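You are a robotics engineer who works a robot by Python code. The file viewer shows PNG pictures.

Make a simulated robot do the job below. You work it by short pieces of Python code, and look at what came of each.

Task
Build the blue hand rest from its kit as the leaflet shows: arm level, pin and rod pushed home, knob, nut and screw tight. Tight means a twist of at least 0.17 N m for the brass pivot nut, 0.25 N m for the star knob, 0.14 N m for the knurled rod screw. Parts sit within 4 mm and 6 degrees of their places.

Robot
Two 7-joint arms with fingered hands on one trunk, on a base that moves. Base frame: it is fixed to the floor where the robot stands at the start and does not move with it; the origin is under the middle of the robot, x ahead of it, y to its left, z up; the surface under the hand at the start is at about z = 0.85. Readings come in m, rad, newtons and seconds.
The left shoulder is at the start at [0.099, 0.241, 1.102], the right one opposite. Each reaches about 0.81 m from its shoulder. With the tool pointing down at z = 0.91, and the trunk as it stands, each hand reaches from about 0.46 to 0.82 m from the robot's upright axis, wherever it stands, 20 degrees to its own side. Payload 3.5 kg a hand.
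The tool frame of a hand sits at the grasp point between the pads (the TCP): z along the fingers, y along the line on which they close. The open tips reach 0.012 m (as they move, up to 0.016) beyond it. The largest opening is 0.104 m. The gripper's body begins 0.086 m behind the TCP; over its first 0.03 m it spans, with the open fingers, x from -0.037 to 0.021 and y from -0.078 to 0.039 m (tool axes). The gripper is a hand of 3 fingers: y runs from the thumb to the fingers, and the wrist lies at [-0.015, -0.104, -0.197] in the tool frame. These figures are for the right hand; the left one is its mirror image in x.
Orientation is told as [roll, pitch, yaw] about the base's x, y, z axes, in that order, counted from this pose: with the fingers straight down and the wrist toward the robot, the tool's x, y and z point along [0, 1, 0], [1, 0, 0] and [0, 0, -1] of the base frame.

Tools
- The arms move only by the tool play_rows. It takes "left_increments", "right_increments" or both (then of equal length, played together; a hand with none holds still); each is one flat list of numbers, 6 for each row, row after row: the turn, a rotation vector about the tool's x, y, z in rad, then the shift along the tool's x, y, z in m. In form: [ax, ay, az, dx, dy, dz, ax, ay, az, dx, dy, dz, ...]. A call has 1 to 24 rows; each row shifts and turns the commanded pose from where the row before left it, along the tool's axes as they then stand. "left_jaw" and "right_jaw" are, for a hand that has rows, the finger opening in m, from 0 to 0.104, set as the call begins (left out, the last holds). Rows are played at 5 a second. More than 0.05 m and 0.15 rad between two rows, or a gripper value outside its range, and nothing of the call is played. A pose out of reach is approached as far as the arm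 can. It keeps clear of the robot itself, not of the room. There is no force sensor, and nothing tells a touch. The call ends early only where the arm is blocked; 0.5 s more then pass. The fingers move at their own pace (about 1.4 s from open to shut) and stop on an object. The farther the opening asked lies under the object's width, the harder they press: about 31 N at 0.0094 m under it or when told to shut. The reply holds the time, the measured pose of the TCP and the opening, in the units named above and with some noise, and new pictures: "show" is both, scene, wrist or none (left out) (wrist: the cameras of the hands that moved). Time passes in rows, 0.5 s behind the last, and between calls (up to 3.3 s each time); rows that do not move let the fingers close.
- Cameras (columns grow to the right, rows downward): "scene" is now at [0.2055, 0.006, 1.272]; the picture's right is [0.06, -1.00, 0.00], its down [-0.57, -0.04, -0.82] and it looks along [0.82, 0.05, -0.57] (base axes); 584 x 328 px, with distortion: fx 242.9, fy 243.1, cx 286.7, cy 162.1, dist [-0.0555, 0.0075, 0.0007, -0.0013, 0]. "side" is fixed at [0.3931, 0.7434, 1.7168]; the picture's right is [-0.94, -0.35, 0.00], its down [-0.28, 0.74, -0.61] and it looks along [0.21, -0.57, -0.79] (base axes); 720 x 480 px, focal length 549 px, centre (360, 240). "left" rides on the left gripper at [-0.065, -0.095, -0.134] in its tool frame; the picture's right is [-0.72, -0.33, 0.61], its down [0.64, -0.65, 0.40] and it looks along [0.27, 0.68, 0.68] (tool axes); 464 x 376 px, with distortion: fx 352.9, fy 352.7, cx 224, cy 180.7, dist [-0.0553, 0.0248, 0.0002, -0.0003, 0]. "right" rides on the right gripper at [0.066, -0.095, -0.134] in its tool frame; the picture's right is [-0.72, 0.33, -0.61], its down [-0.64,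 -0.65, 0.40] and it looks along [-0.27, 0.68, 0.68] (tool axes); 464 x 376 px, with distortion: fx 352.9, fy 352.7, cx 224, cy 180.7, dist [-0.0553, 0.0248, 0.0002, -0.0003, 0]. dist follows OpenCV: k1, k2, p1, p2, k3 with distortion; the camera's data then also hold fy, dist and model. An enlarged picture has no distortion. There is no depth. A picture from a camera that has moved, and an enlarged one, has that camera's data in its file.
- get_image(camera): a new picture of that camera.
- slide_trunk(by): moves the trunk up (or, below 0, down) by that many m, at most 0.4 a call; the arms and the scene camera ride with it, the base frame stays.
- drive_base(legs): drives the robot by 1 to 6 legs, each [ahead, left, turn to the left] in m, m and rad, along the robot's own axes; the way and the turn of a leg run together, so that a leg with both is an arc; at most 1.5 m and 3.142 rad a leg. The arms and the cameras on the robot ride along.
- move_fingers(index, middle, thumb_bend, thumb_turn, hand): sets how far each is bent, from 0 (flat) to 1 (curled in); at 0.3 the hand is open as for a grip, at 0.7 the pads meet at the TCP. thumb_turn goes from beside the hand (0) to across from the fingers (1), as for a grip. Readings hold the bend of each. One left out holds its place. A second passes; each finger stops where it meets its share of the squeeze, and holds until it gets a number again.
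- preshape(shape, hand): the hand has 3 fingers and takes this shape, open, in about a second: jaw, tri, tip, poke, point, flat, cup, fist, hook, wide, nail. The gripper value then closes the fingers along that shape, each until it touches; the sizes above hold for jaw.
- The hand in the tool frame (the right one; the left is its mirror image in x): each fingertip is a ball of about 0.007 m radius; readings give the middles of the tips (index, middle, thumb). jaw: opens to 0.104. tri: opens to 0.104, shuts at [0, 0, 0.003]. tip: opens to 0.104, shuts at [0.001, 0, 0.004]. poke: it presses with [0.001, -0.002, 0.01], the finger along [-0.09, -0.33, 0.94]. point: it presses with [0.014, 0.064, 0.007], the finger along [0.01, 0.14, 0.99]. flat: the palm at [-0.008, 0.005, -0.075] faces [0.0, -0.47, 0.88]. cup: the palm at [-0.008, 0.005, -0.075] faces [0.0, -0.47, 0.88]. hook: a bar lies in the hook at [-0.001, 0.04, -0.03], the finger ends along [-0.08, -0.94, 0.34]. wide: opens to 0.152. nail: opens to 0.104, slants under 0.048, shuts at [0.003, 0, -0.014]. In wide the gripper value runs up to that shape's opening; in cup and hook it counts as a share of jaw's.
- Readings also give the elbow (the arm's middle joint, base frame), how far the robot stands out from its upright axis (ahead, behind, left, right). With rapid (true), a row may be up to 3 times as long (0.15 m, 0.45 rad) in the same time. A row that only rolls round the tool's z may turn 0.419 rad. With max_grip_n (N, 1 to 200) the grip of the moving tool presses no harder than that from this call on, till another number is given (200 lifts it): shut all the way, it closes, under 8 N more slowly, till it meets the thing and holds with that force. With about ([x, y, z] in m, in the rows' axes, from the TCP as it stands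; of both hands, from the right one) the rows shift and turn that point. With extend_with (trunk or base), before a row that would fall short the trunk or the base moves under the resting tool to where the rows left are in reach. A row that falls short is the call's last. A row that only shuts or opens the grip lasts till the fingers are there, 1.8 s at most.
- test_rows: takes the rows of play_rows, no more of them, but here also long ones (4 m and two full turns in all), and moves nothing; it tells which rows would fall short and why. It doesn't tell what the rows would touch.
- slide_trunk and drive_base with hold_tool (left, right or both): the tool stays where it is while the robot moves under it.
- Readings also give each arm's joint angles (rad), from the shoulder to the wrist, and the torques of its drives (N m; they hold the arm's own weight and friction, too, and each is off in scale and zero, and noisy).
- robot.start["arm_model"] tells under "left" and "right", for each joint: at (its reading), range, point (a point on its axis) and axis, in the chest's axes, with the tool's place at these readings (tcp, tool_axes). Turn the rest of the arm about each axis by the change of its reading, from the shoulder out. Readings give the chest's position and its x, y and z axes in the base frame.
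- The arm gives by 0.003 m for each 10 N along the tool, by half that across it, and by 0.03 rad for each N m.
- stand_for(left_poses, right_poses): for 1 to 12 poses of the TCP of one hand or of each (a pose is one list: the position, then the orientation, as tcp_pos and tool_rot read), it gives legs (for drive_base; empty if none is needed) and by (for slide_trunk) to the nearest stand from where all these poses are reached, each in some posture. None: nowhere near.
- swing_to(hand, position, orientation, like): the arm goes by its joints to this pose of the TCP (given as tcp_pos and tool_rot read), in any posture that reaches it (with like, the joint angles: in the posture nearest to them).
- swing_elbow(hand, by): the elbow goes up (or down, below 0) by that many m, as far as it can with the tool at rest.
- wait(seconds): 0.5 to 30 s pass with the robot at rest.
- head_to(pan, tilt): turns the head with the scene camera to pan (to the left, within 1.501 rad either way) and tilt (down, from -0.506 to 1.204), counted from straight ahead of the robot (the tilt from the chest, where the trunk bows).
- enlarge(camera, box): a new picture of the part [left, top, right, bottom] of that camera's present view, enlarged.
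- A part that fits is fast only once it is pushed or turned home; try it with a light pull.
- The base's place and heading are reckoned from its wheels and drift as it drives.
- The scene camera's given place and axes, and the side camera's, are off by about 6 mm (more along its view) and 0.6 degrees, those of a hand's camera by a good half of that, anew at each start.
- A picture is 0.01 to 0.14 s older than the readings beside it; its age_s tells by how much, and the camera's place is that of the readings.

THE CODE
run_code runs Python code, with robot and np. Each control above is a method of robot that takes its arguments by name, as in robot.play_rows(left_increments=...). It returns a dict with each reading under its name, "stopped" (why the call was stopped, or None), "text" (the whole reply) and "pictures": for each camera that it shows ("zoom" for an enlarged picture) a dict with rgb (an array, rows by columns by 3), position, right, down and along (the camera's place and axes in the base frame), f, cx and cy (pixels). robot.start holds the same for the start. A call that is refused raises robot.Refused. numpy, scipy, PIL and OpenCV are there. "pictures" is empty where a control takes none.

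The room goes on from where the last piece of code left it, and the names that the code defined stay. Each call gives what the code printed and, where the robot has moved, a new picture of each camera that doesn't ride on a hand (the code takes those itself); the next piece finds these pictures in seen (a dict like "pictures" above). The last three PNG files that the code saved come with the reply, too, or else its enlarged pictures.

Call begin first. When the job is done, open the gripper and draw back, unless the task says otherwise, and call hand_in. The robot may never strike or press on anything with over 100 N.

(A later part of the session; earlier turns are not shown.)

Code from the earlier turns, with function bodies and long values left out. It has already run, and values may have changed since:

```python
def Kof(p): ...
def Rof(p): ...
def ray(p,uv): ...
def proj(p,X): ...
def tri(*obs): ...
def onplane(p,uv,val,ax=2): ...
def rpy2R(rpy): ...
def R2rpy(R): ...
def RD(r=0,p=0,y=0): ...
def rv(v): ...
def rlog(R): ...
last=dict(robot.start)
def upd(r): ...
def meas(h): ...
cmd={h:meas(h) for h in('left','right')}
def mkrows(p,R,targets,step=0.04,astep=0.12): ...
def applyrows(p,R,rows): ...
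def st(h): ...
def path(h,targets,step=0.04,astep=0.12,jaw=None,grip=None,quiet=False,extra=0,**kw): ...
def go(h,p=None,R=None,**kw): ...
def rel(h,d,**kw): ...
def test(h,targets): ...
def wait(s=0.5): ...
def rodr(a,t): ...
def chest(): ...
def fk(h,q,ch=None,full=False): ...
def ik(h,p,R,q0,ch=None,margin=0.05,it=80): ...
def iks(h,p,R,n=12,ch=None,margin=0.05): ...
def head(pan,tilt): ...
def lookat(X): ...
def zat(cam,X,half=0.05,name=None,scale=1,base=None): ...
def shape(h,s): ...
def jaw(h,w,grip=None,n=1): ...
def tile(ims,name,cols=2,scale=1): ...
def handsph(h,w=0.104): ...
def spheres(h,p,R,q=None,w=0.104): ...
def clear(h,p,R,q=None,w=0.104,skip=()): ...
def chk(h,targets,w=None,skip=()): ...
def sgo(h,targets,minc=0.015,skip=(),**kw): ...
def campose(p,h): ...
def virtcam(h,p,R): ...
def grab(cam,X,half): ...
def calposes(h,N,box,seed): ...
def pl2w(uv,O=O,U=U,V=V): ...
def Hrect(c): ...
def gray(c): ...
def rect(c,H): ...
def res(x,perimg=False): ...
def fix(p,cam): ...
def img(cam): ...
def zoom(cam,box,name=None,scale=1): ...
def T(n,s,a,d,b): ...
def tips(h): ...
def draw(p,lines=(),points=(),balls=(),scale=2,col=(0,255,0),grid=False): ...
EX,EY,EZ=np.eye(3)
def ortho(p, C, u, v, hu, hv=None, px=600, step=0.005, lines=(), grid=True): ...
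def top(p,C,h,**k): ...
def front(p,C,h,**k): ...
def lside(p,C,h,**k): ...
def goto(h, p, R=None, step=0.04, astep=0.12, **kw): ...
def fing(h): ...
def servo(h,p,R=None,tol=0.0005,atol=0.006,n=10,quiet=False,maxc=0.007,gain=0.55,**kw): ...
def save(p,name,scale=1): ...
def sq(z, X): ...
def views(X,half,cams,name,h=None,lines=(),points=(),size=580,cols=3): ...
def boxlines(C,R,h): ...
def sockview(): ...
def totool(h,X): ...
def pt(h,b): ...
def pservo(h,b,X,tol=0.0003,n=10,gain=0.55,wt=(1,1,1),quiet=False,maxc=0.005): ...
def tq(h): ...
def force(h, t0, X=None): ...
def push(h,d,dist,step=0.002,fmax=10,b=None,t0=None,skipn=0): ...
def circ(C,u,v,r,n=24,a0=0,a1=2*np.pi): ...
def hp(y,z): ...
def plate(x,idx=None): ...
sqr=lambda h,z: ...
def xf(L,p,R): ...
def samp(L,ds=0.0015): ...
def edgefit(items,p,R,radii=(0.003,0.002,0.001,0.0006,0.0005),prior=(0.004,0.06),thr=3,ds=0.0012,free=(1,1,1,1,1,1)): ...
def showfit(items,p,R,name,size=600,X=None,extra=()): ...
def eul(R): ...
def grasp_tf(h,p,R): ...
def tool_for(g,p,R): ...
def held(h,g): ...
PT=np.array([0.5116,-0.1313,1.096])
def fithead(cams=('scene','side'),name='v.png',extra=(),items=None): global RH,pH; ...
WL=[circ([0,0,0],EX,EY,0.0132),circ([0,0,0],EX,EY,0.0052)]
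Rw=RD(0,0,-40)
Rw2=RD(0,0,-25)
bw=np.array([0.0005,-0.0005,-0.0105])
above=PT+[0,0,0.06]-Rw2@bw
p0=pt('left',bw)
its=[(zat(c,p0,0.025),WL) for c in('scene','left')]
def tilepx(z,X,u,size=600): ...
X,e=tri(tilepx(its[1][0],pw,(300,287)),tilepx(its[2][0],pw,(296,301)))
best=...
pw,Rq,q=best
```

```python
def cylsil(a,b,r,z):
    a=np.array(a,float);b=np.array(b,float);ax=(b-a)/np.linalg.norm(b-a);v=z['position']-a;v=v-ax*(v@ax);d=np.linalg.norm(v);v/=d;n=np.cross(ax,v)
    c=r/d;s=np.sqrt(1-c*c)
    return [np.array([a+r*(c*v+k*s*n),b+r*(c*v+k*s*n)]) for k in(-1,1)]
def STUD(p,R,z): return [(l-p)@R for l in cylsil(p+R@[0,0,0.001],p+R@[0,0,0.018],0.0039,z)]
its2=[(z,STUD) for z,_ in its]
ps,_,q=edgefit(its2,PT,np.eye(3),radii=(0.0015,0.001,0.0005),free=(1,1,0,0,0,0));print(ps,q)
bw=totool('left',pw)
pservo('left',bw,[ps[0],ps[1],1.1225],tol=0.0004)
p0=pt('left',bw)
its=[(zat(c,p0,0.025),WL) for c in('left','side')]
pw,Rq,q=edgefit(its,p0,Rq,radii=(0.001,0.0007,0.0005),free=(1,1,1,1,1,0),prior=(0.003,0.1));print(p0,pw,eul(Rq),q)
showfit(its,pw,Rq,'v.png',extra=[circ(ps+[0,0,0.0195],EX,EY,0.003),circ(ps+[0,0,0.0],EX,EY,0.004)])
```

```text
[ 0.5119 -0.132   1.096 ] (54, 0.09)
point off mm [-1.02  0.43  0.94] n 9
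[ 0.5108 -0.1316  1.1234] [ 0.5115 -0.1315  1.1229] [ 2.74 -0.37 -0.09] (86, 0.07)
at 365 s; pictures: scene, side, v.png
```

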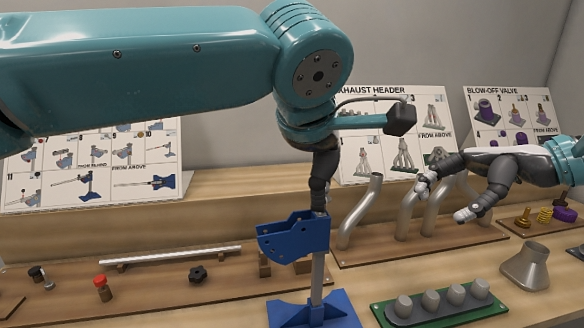

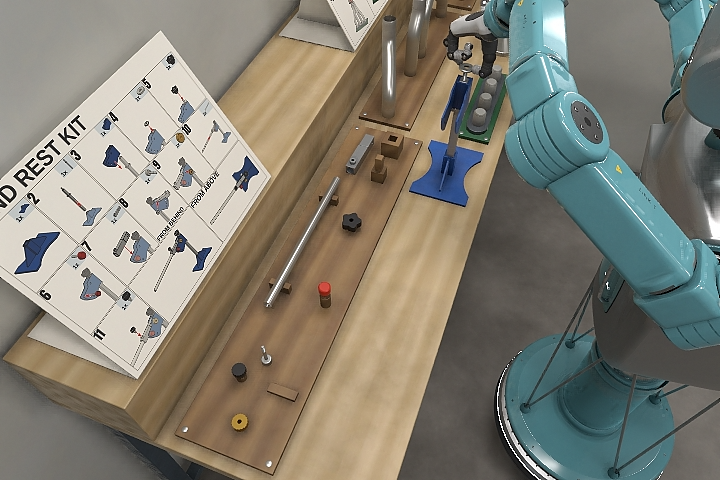

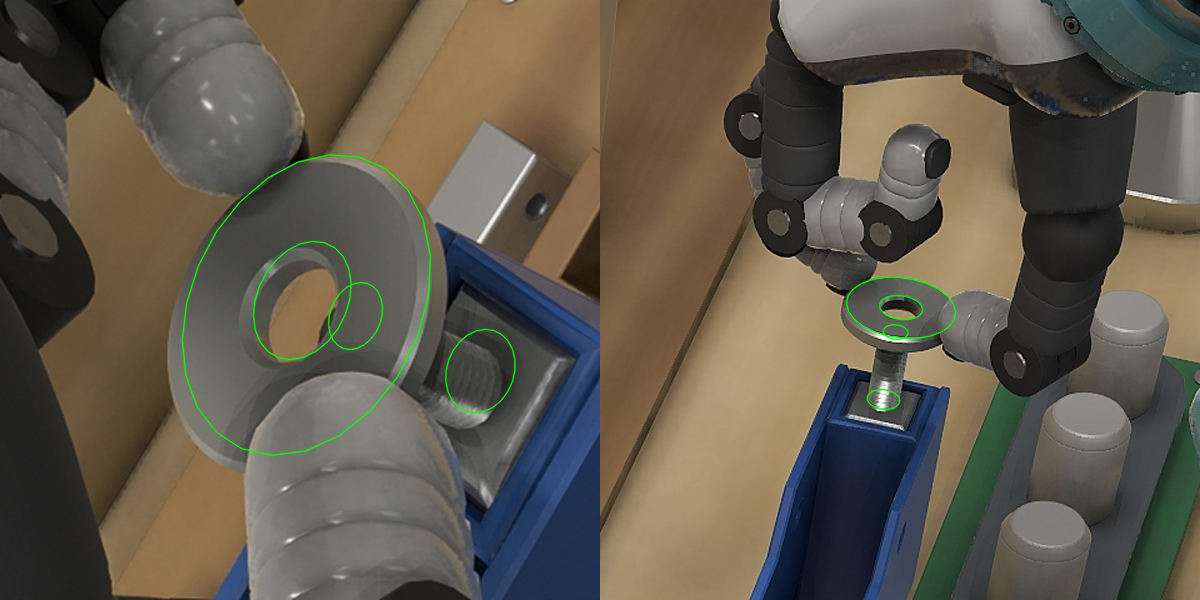

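```python
bw=totool('left',pw)
t0=push('left',[0,0,-1],0.010,0.002,fmax=3,b=bw)
Z=views(pt('left',bw),0.025,['left','side'],'v.png')
```

```text
2.0 [ 513.  -132.  1120.6] lag [ 0.3 -1.3  1.5] F [-0.4  0.5  0.7]
4.0 [ 512.9 -131.2 1118.5] lag [ 0.2 -0.5  1.4] F [-0.4  0.3  0.6]
6.0 [ 512.6 -132.8 1116.1] lag [-0.1 -2.1  1. ] F [-0.2  0.5  0.4]
8.0 [ 512.4 -132.9 1114.6] lag [-0.3 -2.2  1.5] F [-0.3  0.5  0.6]
10.0 [ 511.6 -131.8 1111.7] lag [-1.1 -1.1  0.6] F [-0.2  0.3  0.1]
at 367 s; pictures: scene, side, v.png
```

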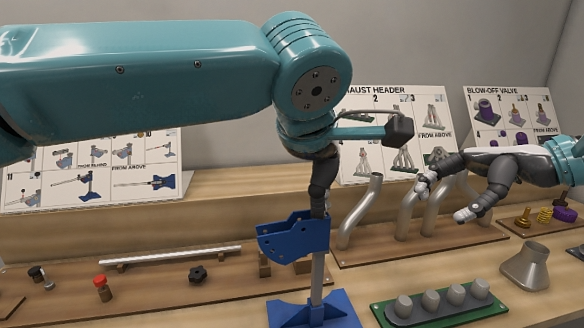

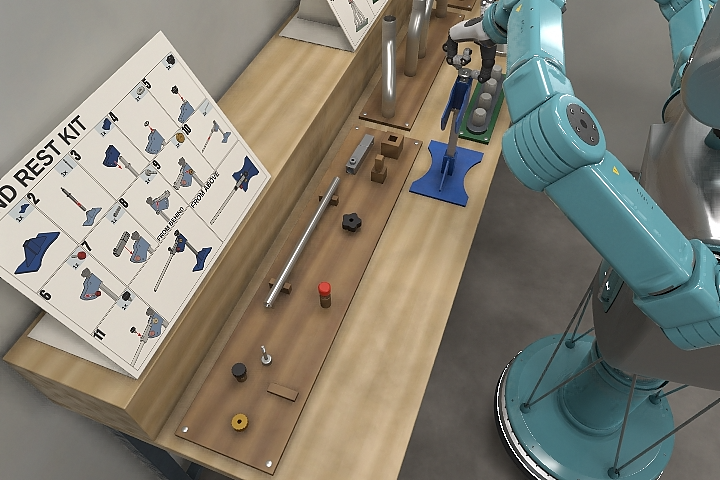

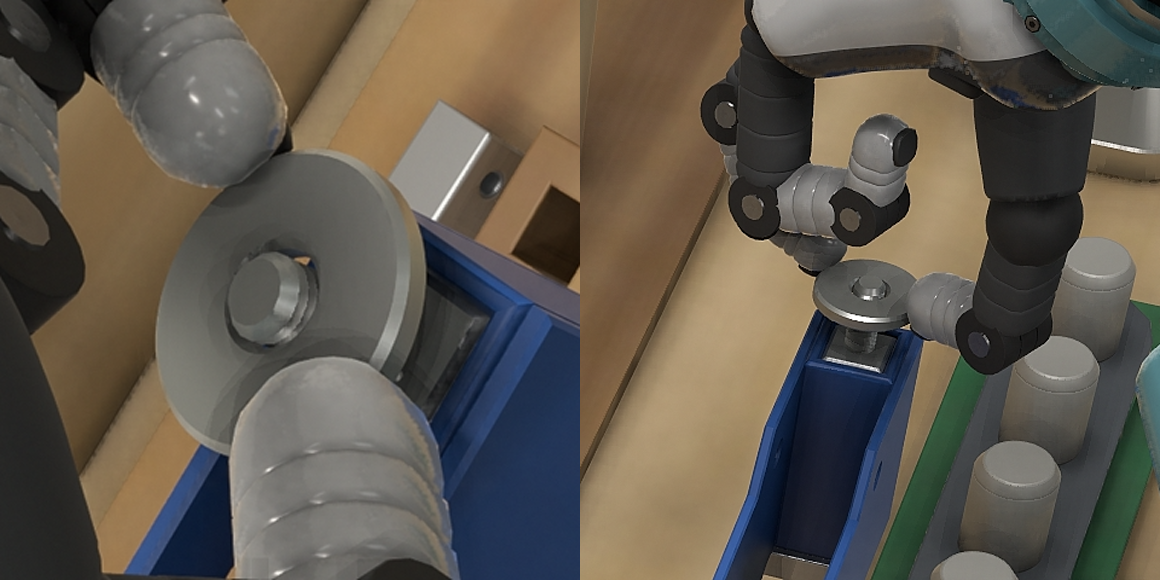

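```python
push('left',[0,0,-1],0.009,0.0015,fmax=2.5,b=bw,t0=t0)
jaw('left',0.045,grip=200);wait(0.7)
rel('left',[0,0,0.05],step=0.01)
Z=views(PT+[0,0,0.005],0.025,['scene','left','side'],'v.png')
```

```text
1.5 [ 511.8 -132.1 1111.9] lag [-0.9 -1.4  2.3] F [-0.2  0.3  0.2]
3.0 [ 512.4 -132.9 1108.9] lag [-0.4 -2.2  0.8] F [-0.2  0.2  0.2]
4.5 [ 512.3 -131.5 1107.8] lag [-0.4 -0.8  1.2] F [-0.5  0.3  0.7]
6.0 [ 512.1 -131.  1106.2] lag [-0.6 -0.3  1.1] F [-0.3  0.2  0.3]
7.5 [ 511.8 -131.4 1105. ] lag [-0.9 -0.7  1.4] F [-0.6  0.4  0.6]
9.0 [ 512.6 -130.7 1103.8] lag [-0.1  0.   1.7] F [-0.4  0.4  0.4]
left pos [ 0.513  -0.1312  1.1441] rpy [ -0.2  -0.1 -25.1] err mm [ 1.  -1.5  1.9] deg [-0.2  0.  -0.1] w 0.0437 q [ 2.43 -0.08 -1.57  1.21  1.68 -1.34  0.93]
at 373 s; pictures: scene, side, v.png
```

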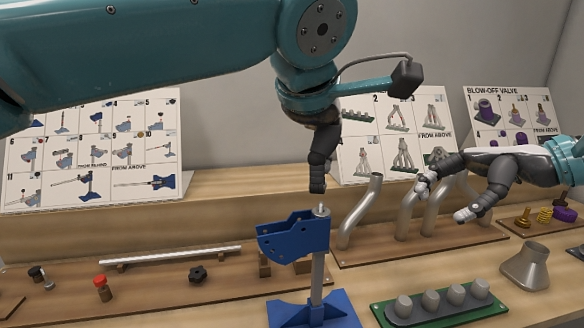

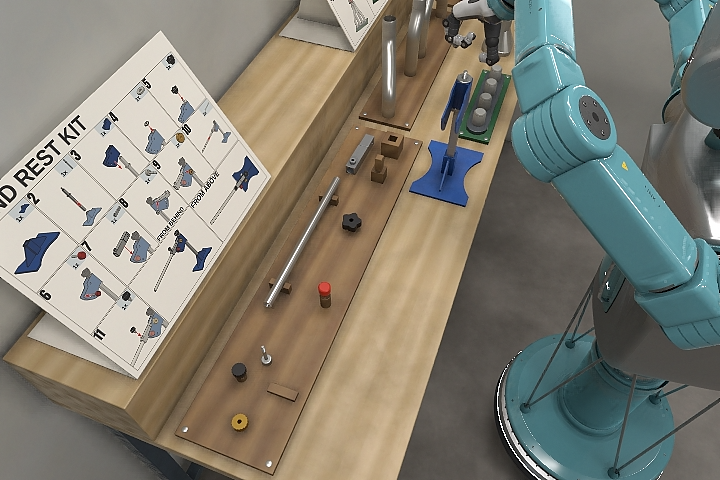

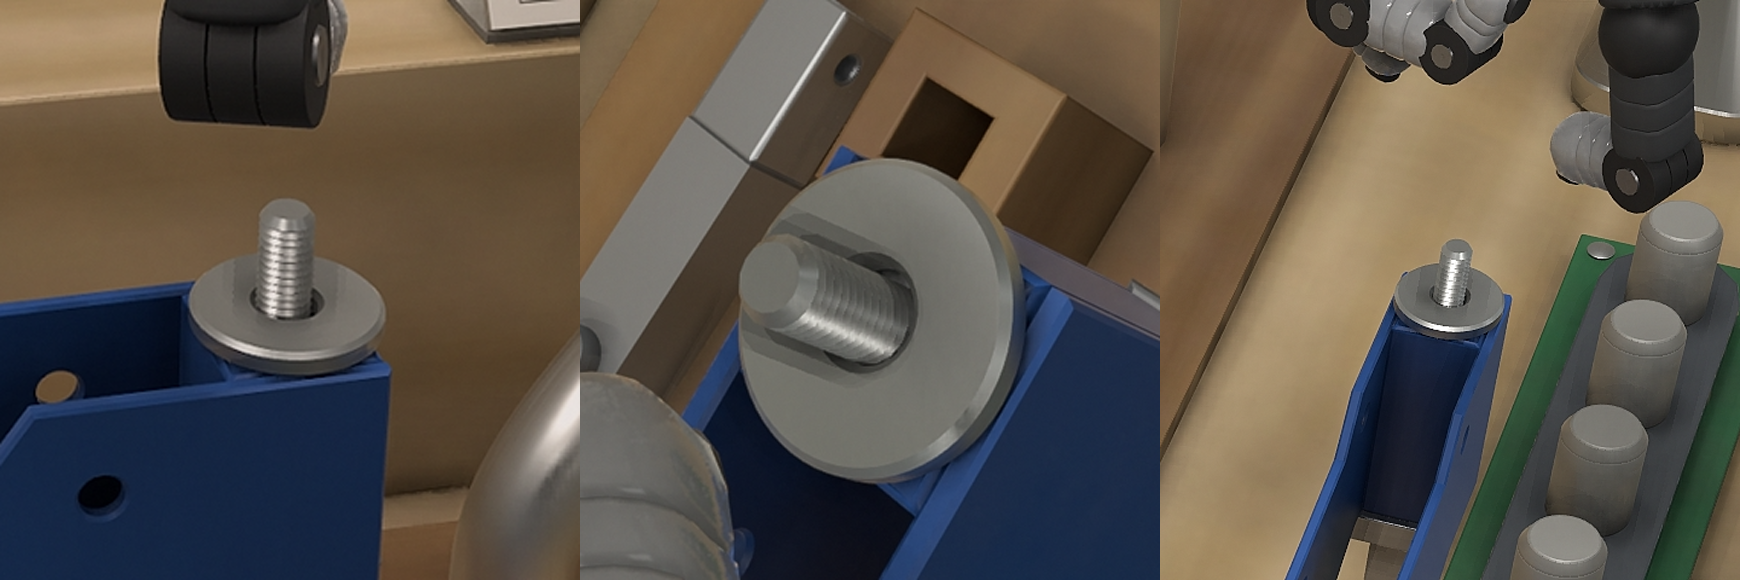

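```python
PT=np.array([0.5117,-0.1316,1.096])
def yawrange(h,P,Rf,angs,ch=None,margin=0.08,skip=('bracket','post','other')):
    out=[];qs=[]
    for a in angs:
        R=Rf(a);sol=None
        for q0 in qs[-1:]:
            q,ok=ik(h,P,R,q0,ch,margin,60)
            if ok: sol=q
        if sol is None:
            s=iks(h,P,R,6,ch,margin)
            if s: sol=s[0];out.append('*')
        if sol is not None: qs.append(sol);out.append('%d'%a)
        else: out.append('-')
    return ' '.join(out)
for h in('left','right'):
    print(h,yawrange(h,PT+[0,0,0.03],lambda a:RD(0,0,a),range(-150,151,15)))
def yawtest(h,P,a0,a1):
    return test(h,[(P,RD(0,0,a)) for a in np.linspace(a0,a1,8)])
P=PT+[0,0,0.048]
print(yawtest('left',P,-25,120));print(yawtest('left',P,-25,-150))
print([ (k,v) for k,v in last.items() if 'allow' in k])
```

```text
left - - - * -105 -90 -75 -60 -45 -30 -15 0 - - - - - - - - - -
right - - - - * -90 -75 -60 -45 -30 -15 0 15 30 45 60 75 90 105 120 135 -
left hand would fall short: row 4, 5, 6, 7, 8 (row 4: joint 2 at its end (1 is at the shoulder); short by 0.002 m and 0.244 rad; no clear posture reaches the last pose from here; it does with the base 0.141 m ahead and -0.141 to the left and the trunk moved by 0.15; with extend_with the robot looks for a place from which the rows are in reach)
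left fingertips at the last pose, as now bent (base frame): [[0.497, -0.106, 1.158], [0.505, -0.14, 1.193], [0.526, -0.159, 1.159]]
left hand would fall short: row 6, 7, 8 (row 6: the arm is stretched; short by 0.001 m and 0.157 rad; no clear posture reaches the last pose from here; it does with the base 0.2 m ahead and 0.0 to the left; with extend_with the robot looks for a place from which the rows are in reach)
left fingertips at the last pose, as now bent (base frame): [[0.485, -0.147, 1.158], [0.519, -0.138, 1.193], [0.537, -0.118, 1.159]]
[("right joints allow a turn about the tool's z of", [2.443, -2.269]), ("left joints allow a turn about the tool's z of", [1.396, -0.698])]
at 373 s; pictures: scene, side
```

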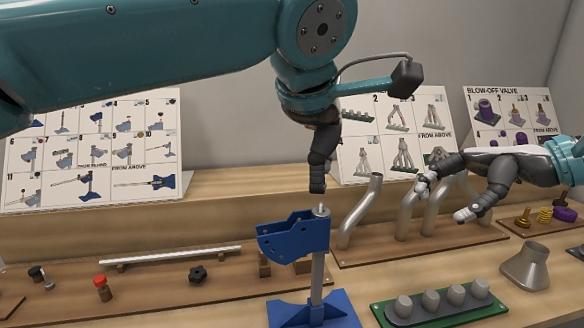

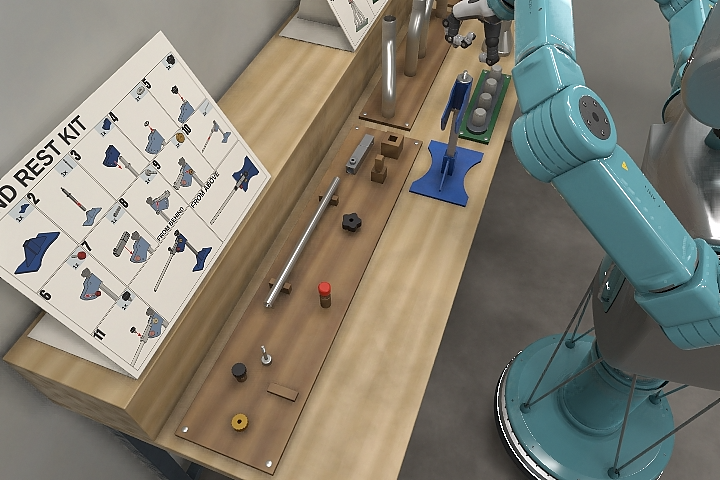

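```python
sgo('left',[(np.array([0.53,-0.05,1.19]),RD(0,0,-18)),(np.array([0.62,0.09,1.15]),RD(0,0,-18)),(np.array([0.652,0.096,0.98]),RD(0,0,-18))])
shape('left','jaw');jaw('left',0.052);wait(0.7);fing('left')
head(0.2,0.6);wait(0.5)
def star(r0=0.0175,r1=0.0025,z=0,n=80):
    a=np.linspace(0,2*np.pi,n+1);r=r0+r1*np.cos(5*a);return np.c_[r*np.cos(a),r*np.sin(a),z+0*a]
KL=[star(0.01765,0.00245),circ([0,0,0],EX,EY,0.0046)]
Rz=lambda d:rv([0,0,np.radians(d)])
K0=np.array([0.6515,0.096,0.8846])
its=[(zat(c,K0,0.028),KL) for c in('left',)]
pk,Rk,q=edgefit(its,K0,Rz(-18),free=(1,1,0,0,0,1));print(pk,eul(Rk),q)
showfit(its,pk,Rk,'w.png')
Rg=RD(0,0,eul(Rk)[2]);bK=np.array([0.0012,0.0,0.0037])
Pg=pk-[0,0,0.007]-Rg@bK
go('left',Pg+[0,0,0.02],Rg,step=0.015);go('left',Pg,Rg,step=0.005);servo('left',Pg,Rg,n=6)
z=zat('left',pk,0.04);p2,R2,q=edgefit([(z,KL)],pk,Rk,free=(1,1,0,0,0,1));print(totool('left',p2),eul(R2),q)
save(draw(z,xf(KL,p2,R2),balls=[(t,0.007) for t in tips('left')]),'v.png')
```

```text
left pos [0.6518 0.0939 0.9799] rpy [ -0.2   0.  -18.2] err mm [-0.2 -2.1 -0.1] deg [-0.2  0.1 -0.2] w 0.0437 q [ 2.1   0.46 -1.78  1.43  1.43 -1.02  0.74]
left w 0.0516 tips [ -6.3  34.1   4.1  11.1  33.1   3.9   0.5 -34.9   3. ] bend [0.5, 0.5, 0.51, 1.0]
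[0.6521 0.0971 0.8846] [  0.    0.  -20.3] (101, 0.16)
left pos [0.6528 0.0932 0.9023] rpy [ -0.2   0.1 -20.2] err mm [ 1.1 -2.8  1. ] deg [-0.2  0.2  0.1] w 0.0516 q [ 1.97  0.47 -1.85  1.47  1.3  -0.89  0.8 ]
left pos [0.6512 0.0942 0.8823] rpy [ -0.2   0.  -20.2] err mm [-0.5 -1.8  1. ] deg [-0.2  0.1  0.1] w 0.0516 q [ 1.93  0.47 -1.86  1.46  1.26 -0.87  0.82]
left at [0.6522 0.0959 0.8813] off mm [ 0.49 -0.09 -0.  ] deg [-0.18  0.19  0.07] cmd off [ 0.   2.1 -0.8] n 2
[ 0.0004  0.     -0.0033] [  0.     0.   -19.46] (80, 0.15)
at 385 s; pictures: scene, side, w.png, v.png
```

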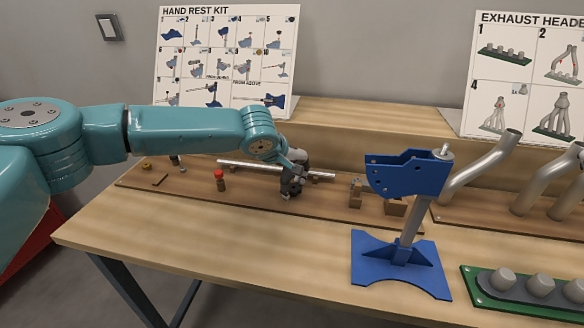

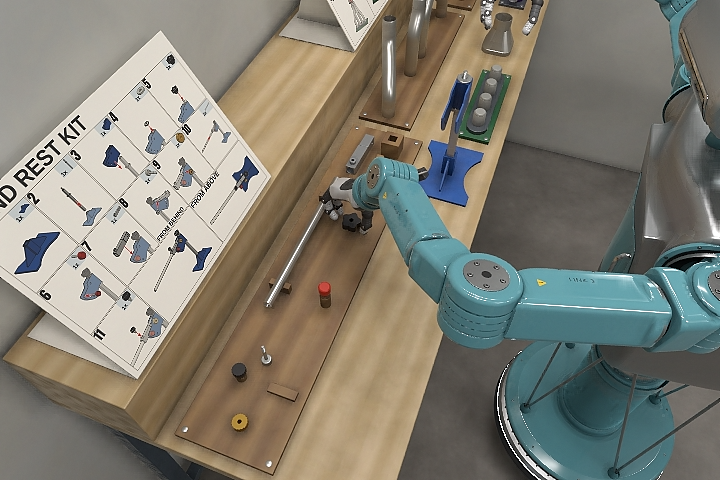

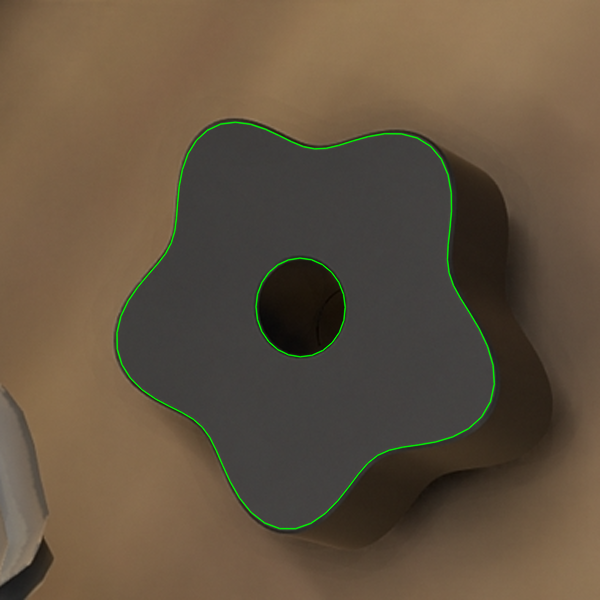

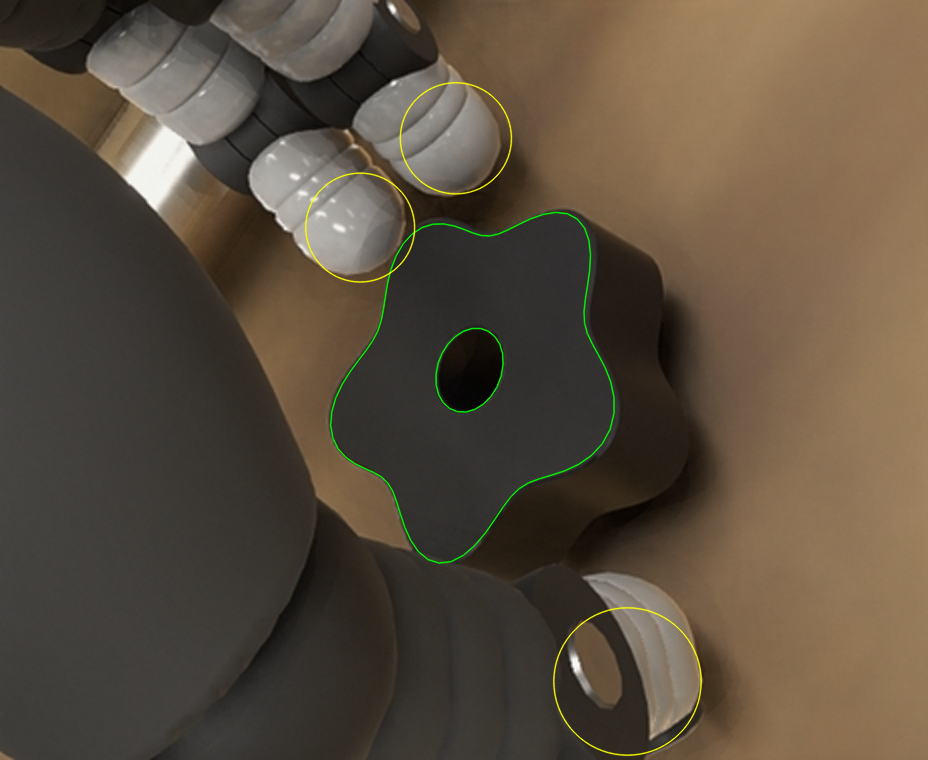

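```python
rel('left',-Rg[:,0]*0.001,quiet=True)
jaw('left',0.0,grip=16);wait(0.7);fing('left')
rel('left',[0,0,0.04],step=0.008);fing('left')
z=zat('left',pt('left',[0,0,-0.003]),0.04);pk,Rk,q=edgefit([(z,KL)],pt('left',[0.0015,0,-0.0033]),Rk,prior=(0.001,0.05));print(totool('left',pk),eul(Rk),q)
save(draw(z,xf(KL,pk,Rk),balls=[(t,0.007) for t in tips('left')]),'w.png')
gK=grasp_tf('left',pk,Rk)
Rs=RD(0,0,0)
sgo('left',[(np.array([0.63,0.09,1.10]),Rg),(np.array([0.56,-0.02,1.19]),Rs),(PT+[0,0,0.085],Rs)],step=0.03)
go('left',PT+[0,0,0.055]-Rs@gK[0],Rs,step=0.008)
head(-0.2,0.35);wait(0.5)
p0,R_=held('left',gK)
its=[(zat(c,p0-[0,0,0.01],0.033),KL) for c in('left','side')]
pk,Rk,q=edgefit(its,p0,R_,radii=(0.002,0.001,0.0005));print(p0,eul(R_),pk,eul(Rk),q)
its.append((zat('scene',p0-[0,0,0.01],0.033),KL))
showfit(its,pk,Rk,'v.png',X=p0-[0,0,0.012])
```

```text
left w 0.0224 tips [ -6.4  18.7   3.9  10.8  19.3   4.2   0.3 -20.4   2.9] bend [0.61, 0.61, 0.61, 1.0]
left pos [0.6506 0.0947 0.9196] rpy [ -0.1  -0.  -20.2] err mm [-0.8 -2.4 -0.9] deg [-0.3  0.2  0.2] w 0.0224 q [ 2.02  0.48 -1.84  1.47  1.34 -0.92  0.78]
left w 0.0224 tips [ -6.4  18.7   3.9  10.8  19.3   4.2   0.3 -20.4   2.9] bend [0.61, 0.61, 0.61, 1.0]
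[ 0.0015 -0.0018 -0.0071] [  0.51   0.43 -16.8 ] (77, 0.09)
left pos [ 0.5112 -0.1327  1.182 ] rpy [-0.3  0.1 -0.1] err mm [-0.5 -1.1  1. ] deg [-0.3  0.1 -0.1] w 0.0229 q [ 2.56 -0.28 -1.61  0.9   1.7  -1.58  1.18]
left pos [ 0.5129 -0.1349  1.1464] rpy [-0.4  0.1 -0.1] err mm [-0.6 -1.8  2.5] deg [-0.4  0.1 -0.1] w 0.0228 q [ 2.48 -0.24 -1.61  1.04  1.63 -1.54  1.29]
[ 0.5113 -0.1333  1.1532] [0.14 0.58 3.36] [ 0.5105 -0.1344  1.1518] [-0.15  1.03  1.15] (93, 0.15)
at 397 s; pictures: scene, side, w.png, v.png
```

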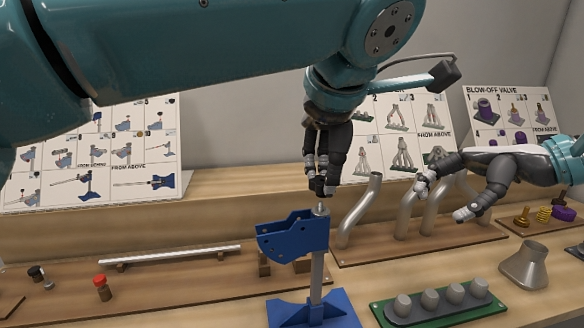

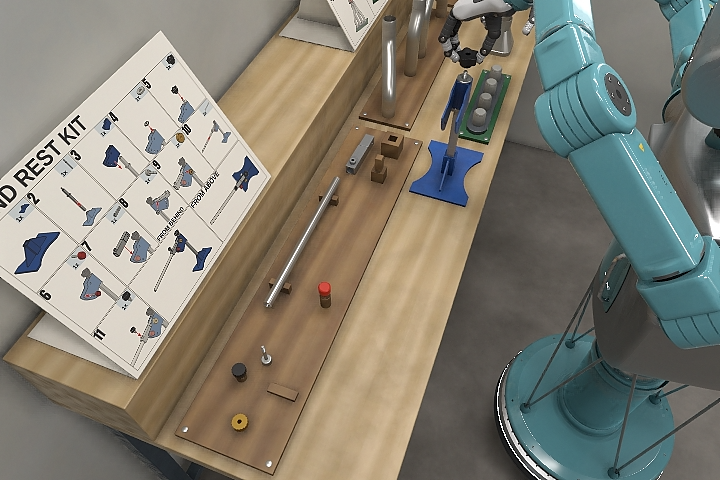

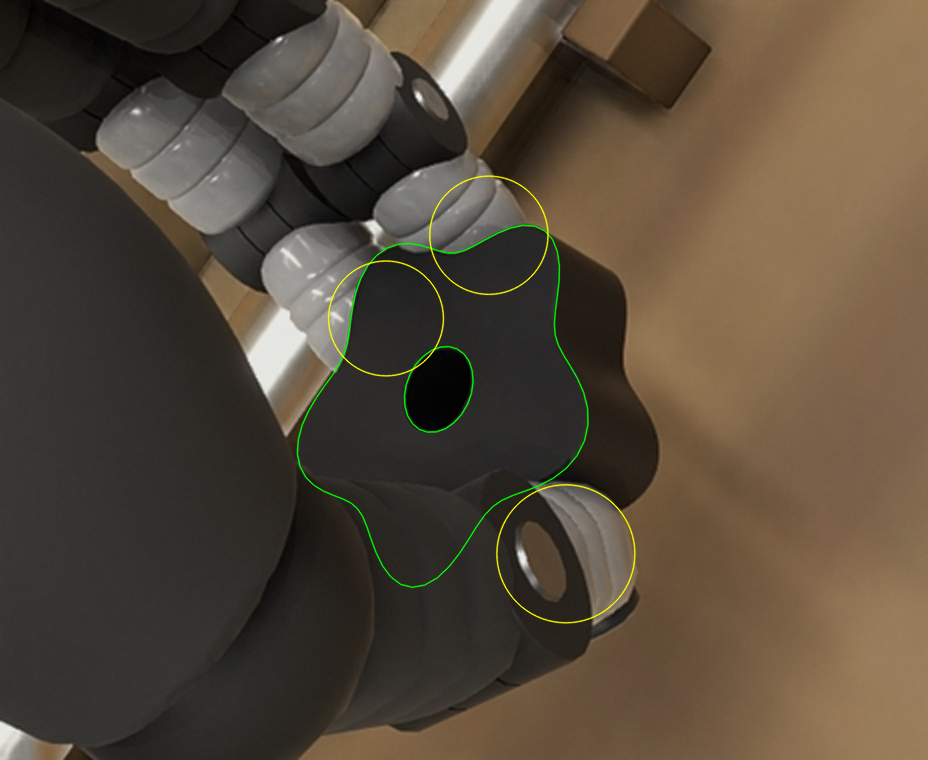

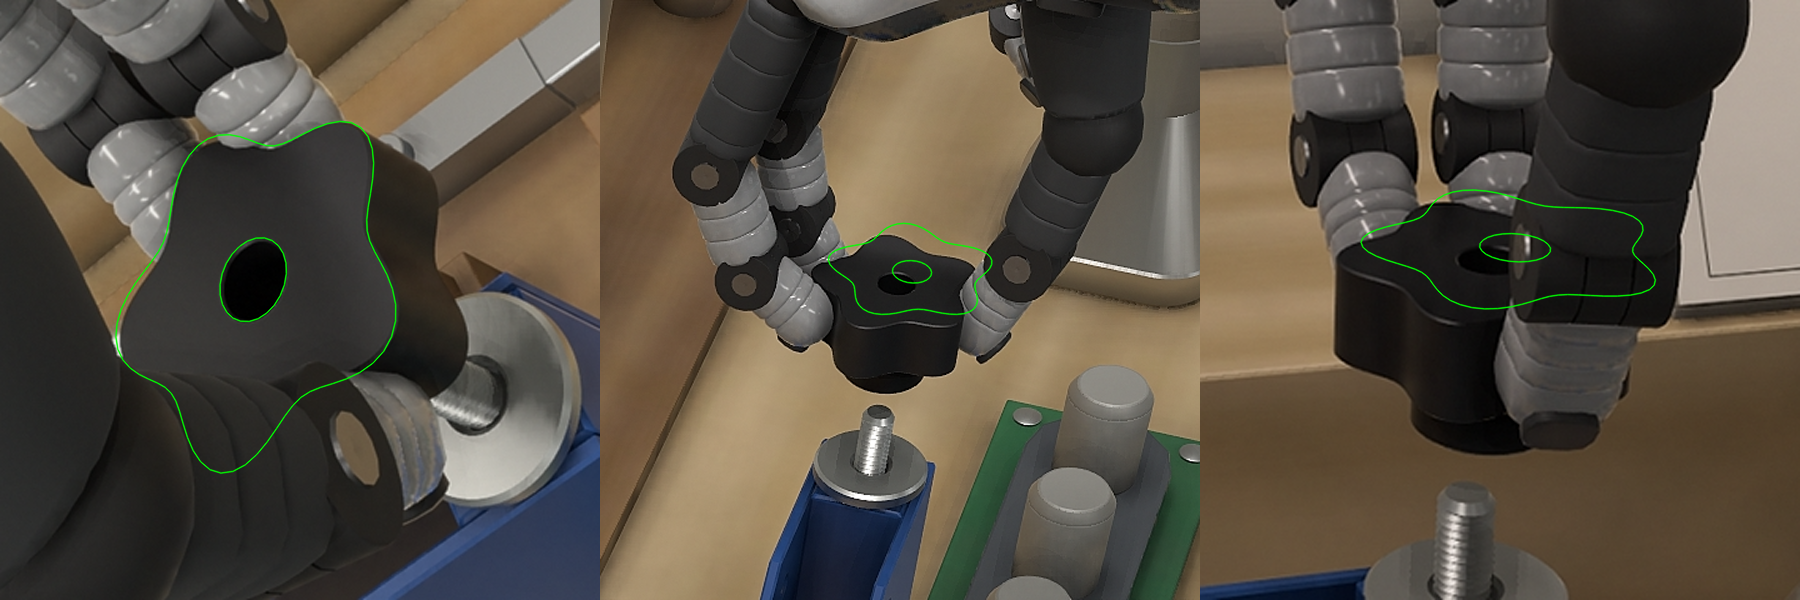

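```python
Xc=p0-[0,0,0.012]
obs=[tilepx(its[0][0],Xc,(253,280)),tilepx(its[1][0],Xc,(297,283)),tilepx(its[2][0],Xc,(293,261))]
X,e=tri(*obs);print(X,e,tri(*obs[1:]))
KL=[star(0.0179,0.00245),circ([0,0,0],EX,EY,0.0046)]
pk,Rk,q=edgefit(its,X,Rk,radii=(0.001,0.0007,0.0005),prior=(0.0003,0.05));print(pk,eul(Rk),q,totool('left',pk))
BOSS=[circ([0,0,-0.0235],EX,EY,0.0095)]
showfit([(z,KL+BOSS) for z,_ in its],pk,Rk,'v.png',X=Xc,extra=[circ(PT+[0,0,0.0195],EX,EY,0.003)])
```

```text
[ 0.513  -0.1327  1.1488] [0.0004, 0.0003, 0.0002] (array([ 0.5132, -0.1326,  1.1489]), [0.0002, 0.0002])
[ 0.5133 -0.1327  1.1487] [-1.34  0.44  4.56] (215, 0.17) [ 0.0022  0.0002 -0.0025]
at 397 s; pictures: v.png
```

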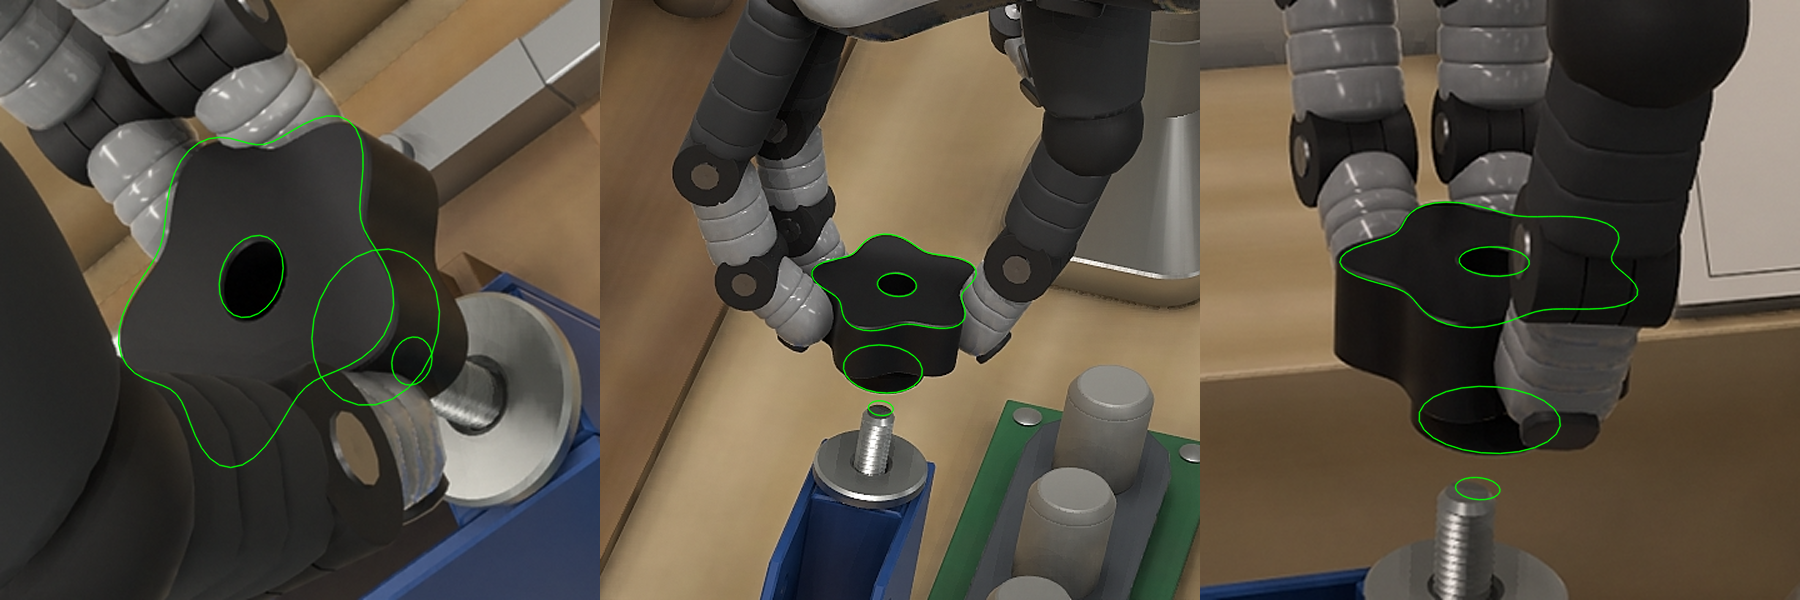

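```python
PT=np.array([0.5120,-0.1306,1.096])
bB=totool('left',[0.5131,-0.1324,1.125]);print(bB)
pservo('left',bB,[PT[0],PT[1],1.1185],tol=0.0004)
t0=push('left',[0,0,-1],0.012,0.001,fmax=4,b=bB)
Z=views(PT+[0,0,0.025],0.03,['scene','side'],'v.png');fing('left')
```

```text
[0.0026 0.     0.0212]
point off mm [-1.1 -0.3 -0.2] n 9
1.0 [ 510.5 -132.6 1118.7] lag [-1.  -2.2  1.1] F [-1.   0.4  1.2]
2.0 [ 510.5 -132.1 1117.9] lag [-1.  -1.7  1.3] F [-0.7  0.5  1. ]
3.0 [ 510.6 -132.  1117.9] lag [-0.9 -1.6  2.3] F [-0.6  0.2  0.6]
4.0 [ 509.9 -132.2 1116.1] lag [-1.6 -1.8  1.5] F [-1.   0.6  1. ]
5.0 [ 510.8 -132.4 1114.1] lag [-0.7 -2.   0.5] F [-0.4  0.1  0.9]
6.0 [ 510.8 -132.4 1113.6] lag [-0.7 -2.   1. ] F [-0.7  0.4  2.2]
7.0 [ 510.4 -131.1 1114.3] lag [-1.1 -0.7  2.7] F [-1.2  0.6  3.5]
8.0 [ 510.3 -131.1 1114. ] lag [-1.2 -0.7  3.4] F [-0.7  0.2  5. ]
force limit
left w 0.0229 tips [ -5.6  18.1   4.   10.7  19.    4.7  -2.2 -20.8   3.3] bend [0.62, 0.62, 0.6, 1.0]
at 406 s; pictures: scene, side, v.png
```

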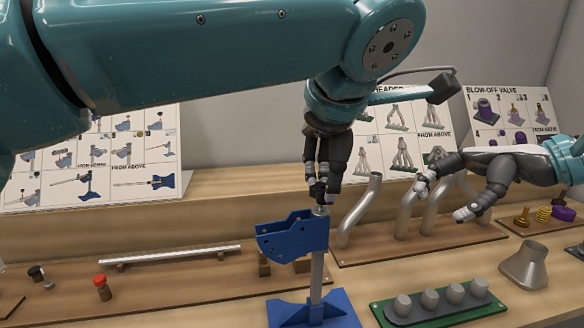

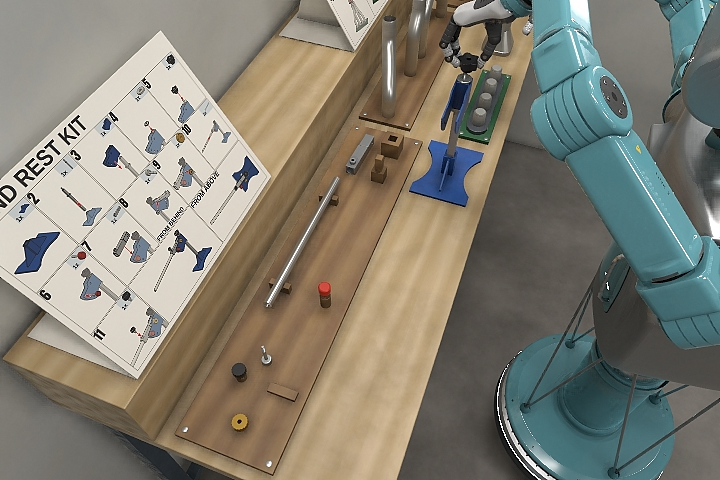

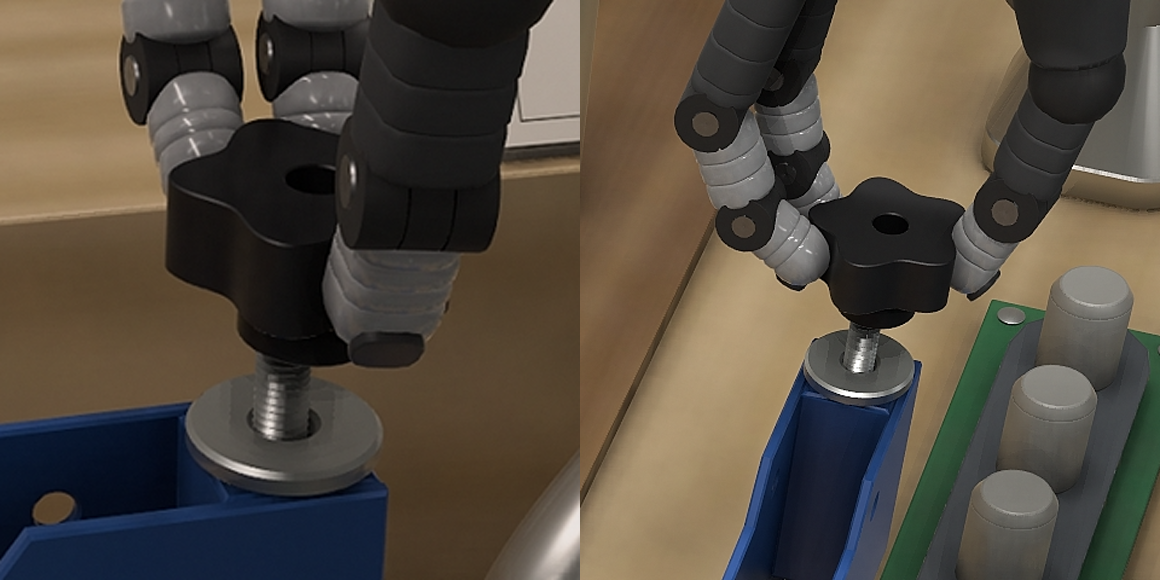

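```python
rel('left',[0,0,0.005],step=0.002)
wait(0.5)
def KNOBL(p,R,z): return KL+[(l-p)@R for l in cylsil(p+R@[0,0,-0.017],p+R@[0,0,-0.023],0.0098,z)]
def fitknob(p0,R_,cams=('scene','side','left'),name='v.png'):
    global its
    its=[(zat(c,p0-[0,0,0.012],0.03),KNOBL) for c in cams]
    pk,Rk,q=edgefit(its,p0,R_,radii=(0.002,0.0015,0.001,0.0007,0.0005),prior=(0.002,0.06));print('knob',p0,pk,eul(Rk),q)
    if name: showfit([(z,KL+BOSS) for z,_ in its],pk,Rk,name,X=p0-[0,0,0.012],extra=[circ(PT+[0,0,0.0195],EX,EY,0.003),circ(PT+[0,0,0.004],EX,EY,0.004)])
    return pk,Rk
pk,Rk=fitknob(pt('left',[0.0012,0.0002,-0.0028]),Rk);fing('left')
ps,_,q=edgefit([(z,STUD) for z,_ in its[:2]],PT,np.eye(3),radii=(0.0015,0.001,0.0005),free=(1,1,0,0,0,0));print(ps,q)
```

```text
left pos [ 0.511  -0.1349  1.1373] rpy [-0.4  0.1 -0.1] err mm [-0.5 -2.   0.5] deg [-0.4  0.1 -0.1] w 0.0229 q [ 2.47 -0.23 -1.61  1.08  1.62 -1.54  1.31]
knob [ 0.511  -0.1337  1.1403] [ 0.5109 -0.1317  1.1422] [-0.81  0.51  3.46] (241, 0.17)
left w 0.0229 tips [ -5.6  18.1   4.   10.7  19.    4.7   0.  -21.2   4. ] bend [0.62, 0.61, 0.6, 1.0]
[ 0.5117 -0.1301  1.096 ] (50, 0.01)
at 407 s; pictures: scene, side, v.png
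```

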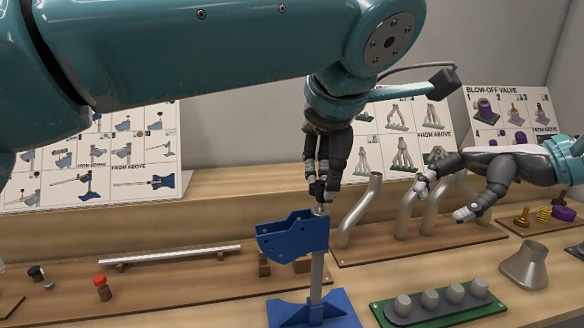

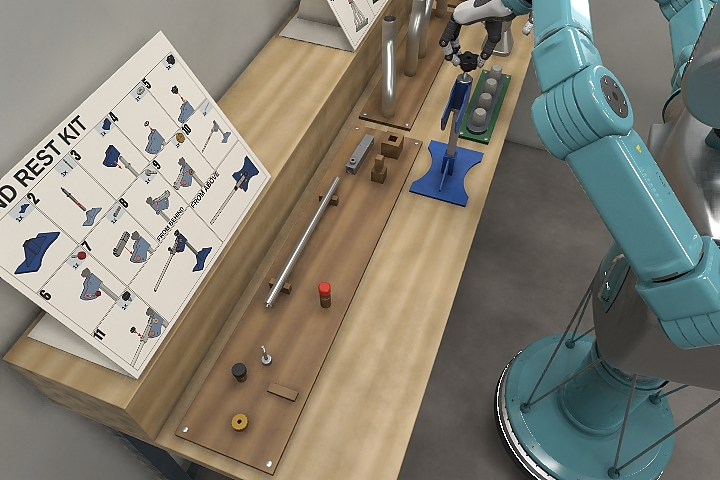

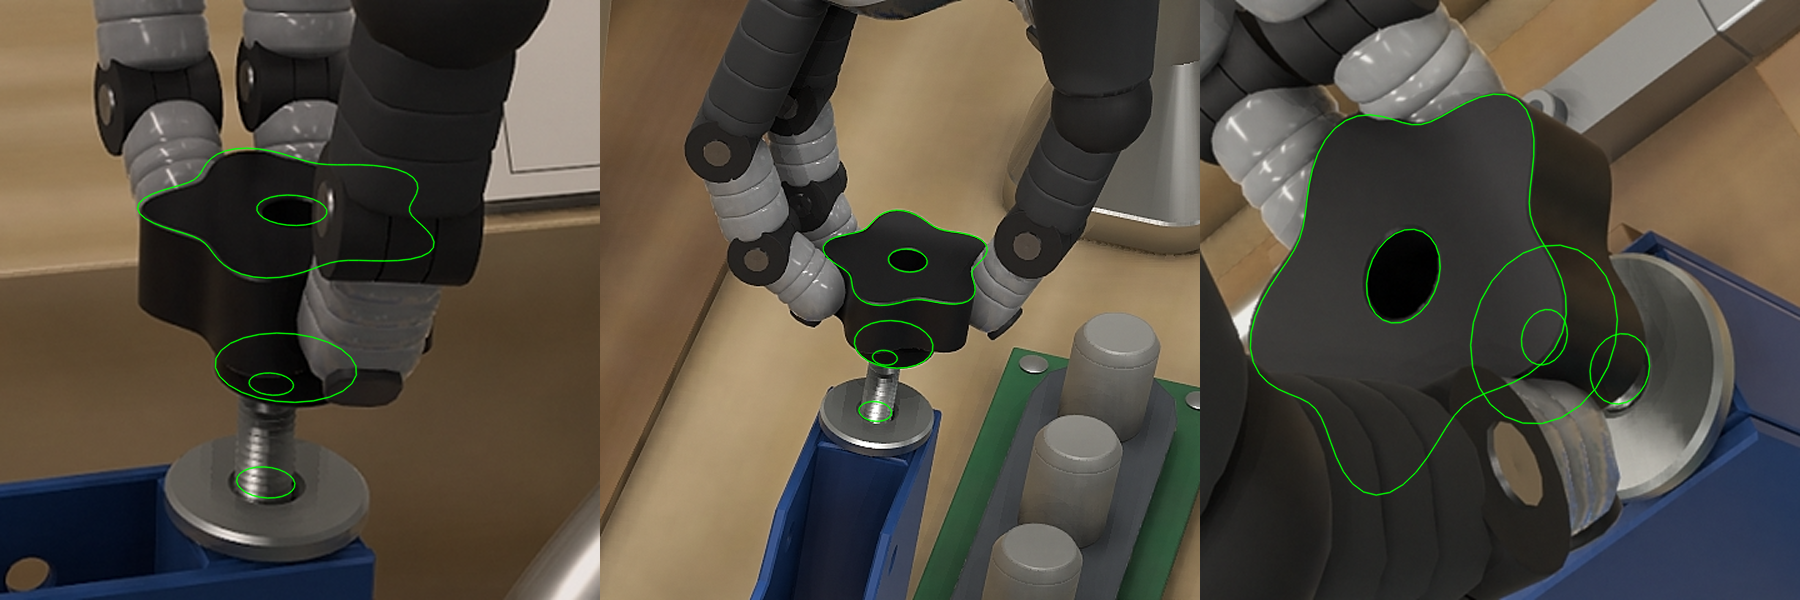

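```python
def gpush(h,b,X,d,dist,step=0.001,fmax=5,gain=0.35,t0=None,maxlat=0.004,verbose=True):
    d=np.array(d,float);d/=np.linalg.norm(d);t0=tq(h) if t0 is None else t0;s=0;X=np.array(X,float);acc=np.zeros(3)
    while s<dist-1e-9:
        e=X-pt(h,b);e-=d*(e@d);c=gain*e
        if np.linalg.norm(acc+c)>maxlat: c=c*0
        acc+=c;ds=min(step,dist-s);r=rel(h,d*ds+c,quiet=True,step=0.005);s+=ds
        F=force(h,t0)
        if verbose: print('%.1f'%(s*1000),'rel',((pt(h,b)-X)*1000).round(1),'lag',((meas(h)[0]-cmd[h][0])*1000).round(1),'F',F.round(1))
        if -F@d>fmax or r.get('stopped'): print('force limit');break
    return t0
PT=np.array([0.5117,-0.1301,1.096])
bB=totool('left',pk+Rk@[0,0,-0.0235]);print(bB)
rel('left',[0.0012,0.0019,0.001],quiet=True,extra=1)
t0=gpush('left',bB,PT+[0,0,0.019],[0,0,-1],0.014,fmax=4)
Z=views(PT+[0,0,0.025],0.03,['scene','side'],'v.png');fing('left')
```

```text
[ 0.003  -0.0001  0.0187]
1.0 rel [0.5 1.4 3.7] lag [ 0.1 -0.2  0.7] F [-1.5  0.4  2.1]
2.0 rel [-1.  -0.3  4.1] lag [-1.2 -1.5  2.1] F [-0.5  0.2  0.9]
3.0 rel [0.7 0.2 1.6] lag [ 0.1 -1.1  0.6] F [-1.4  0.5  2.2]
4.0 rel [0.6 0.3 0.2] lag [ 0.3 -0.9  0.2] F [-1.1  0.5  1.6]
5.0 rel [-0.2  0.7  0.3] lag [-0.3 -0.4  1.3] F [-1.4  0.7  2.2]
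6.0 rel [-0.   0.3 -1.8] lag [-0.2 -0.6  0.2] F [-1.8  0.7  2. ]
7.0 rel [-0.1  1.5 -2.3] lag [-0.3  0.7  0.7] F [-1.2  0.7  1.3]
8.0 rel [ 1.1 -1.1 -2.9] lag [ 0.8 -1.4  1.1] F [-1.6  0.9  1.9]
9.0 rel [-0.4 -0.4 -3.4] lag [-0.3 -1.1  1.6] F [-1.4  0.9  1.4]
10.0 rel [-0.5  1.  -4.5] lag [-0.5  0.2  1.5] F [-1.4  0.7  1.6]
11.0 rel [-0.9 -0.2 -5.8] lag [-1.1 -0.7  1.2] F [-1.4  0.7  1.9]
12.0 rel [ 0.8 -0.3 -6.6] lag [ 0.3 -0.9  1.4] F [-0.6  0.5  1.2]
13.0 rel [-0.1  0.6 -8.5] lag [-0.4 -0.1  0.5] F [-0.3  0.6  0.1]
14.0 rel [-0.1  0.1 -8.7] lag [-0.4 -0.4  1.3] F [-0.5  1.3  3.3]
left w 0.0229 tips [ -5.6  18.1   4.   10.7  19.    4.7   0.  -21.1   2.1] bend [0.62, 0.62, 0.6, 1.0]
at 415 s; pictures: scene, side, v.png
```

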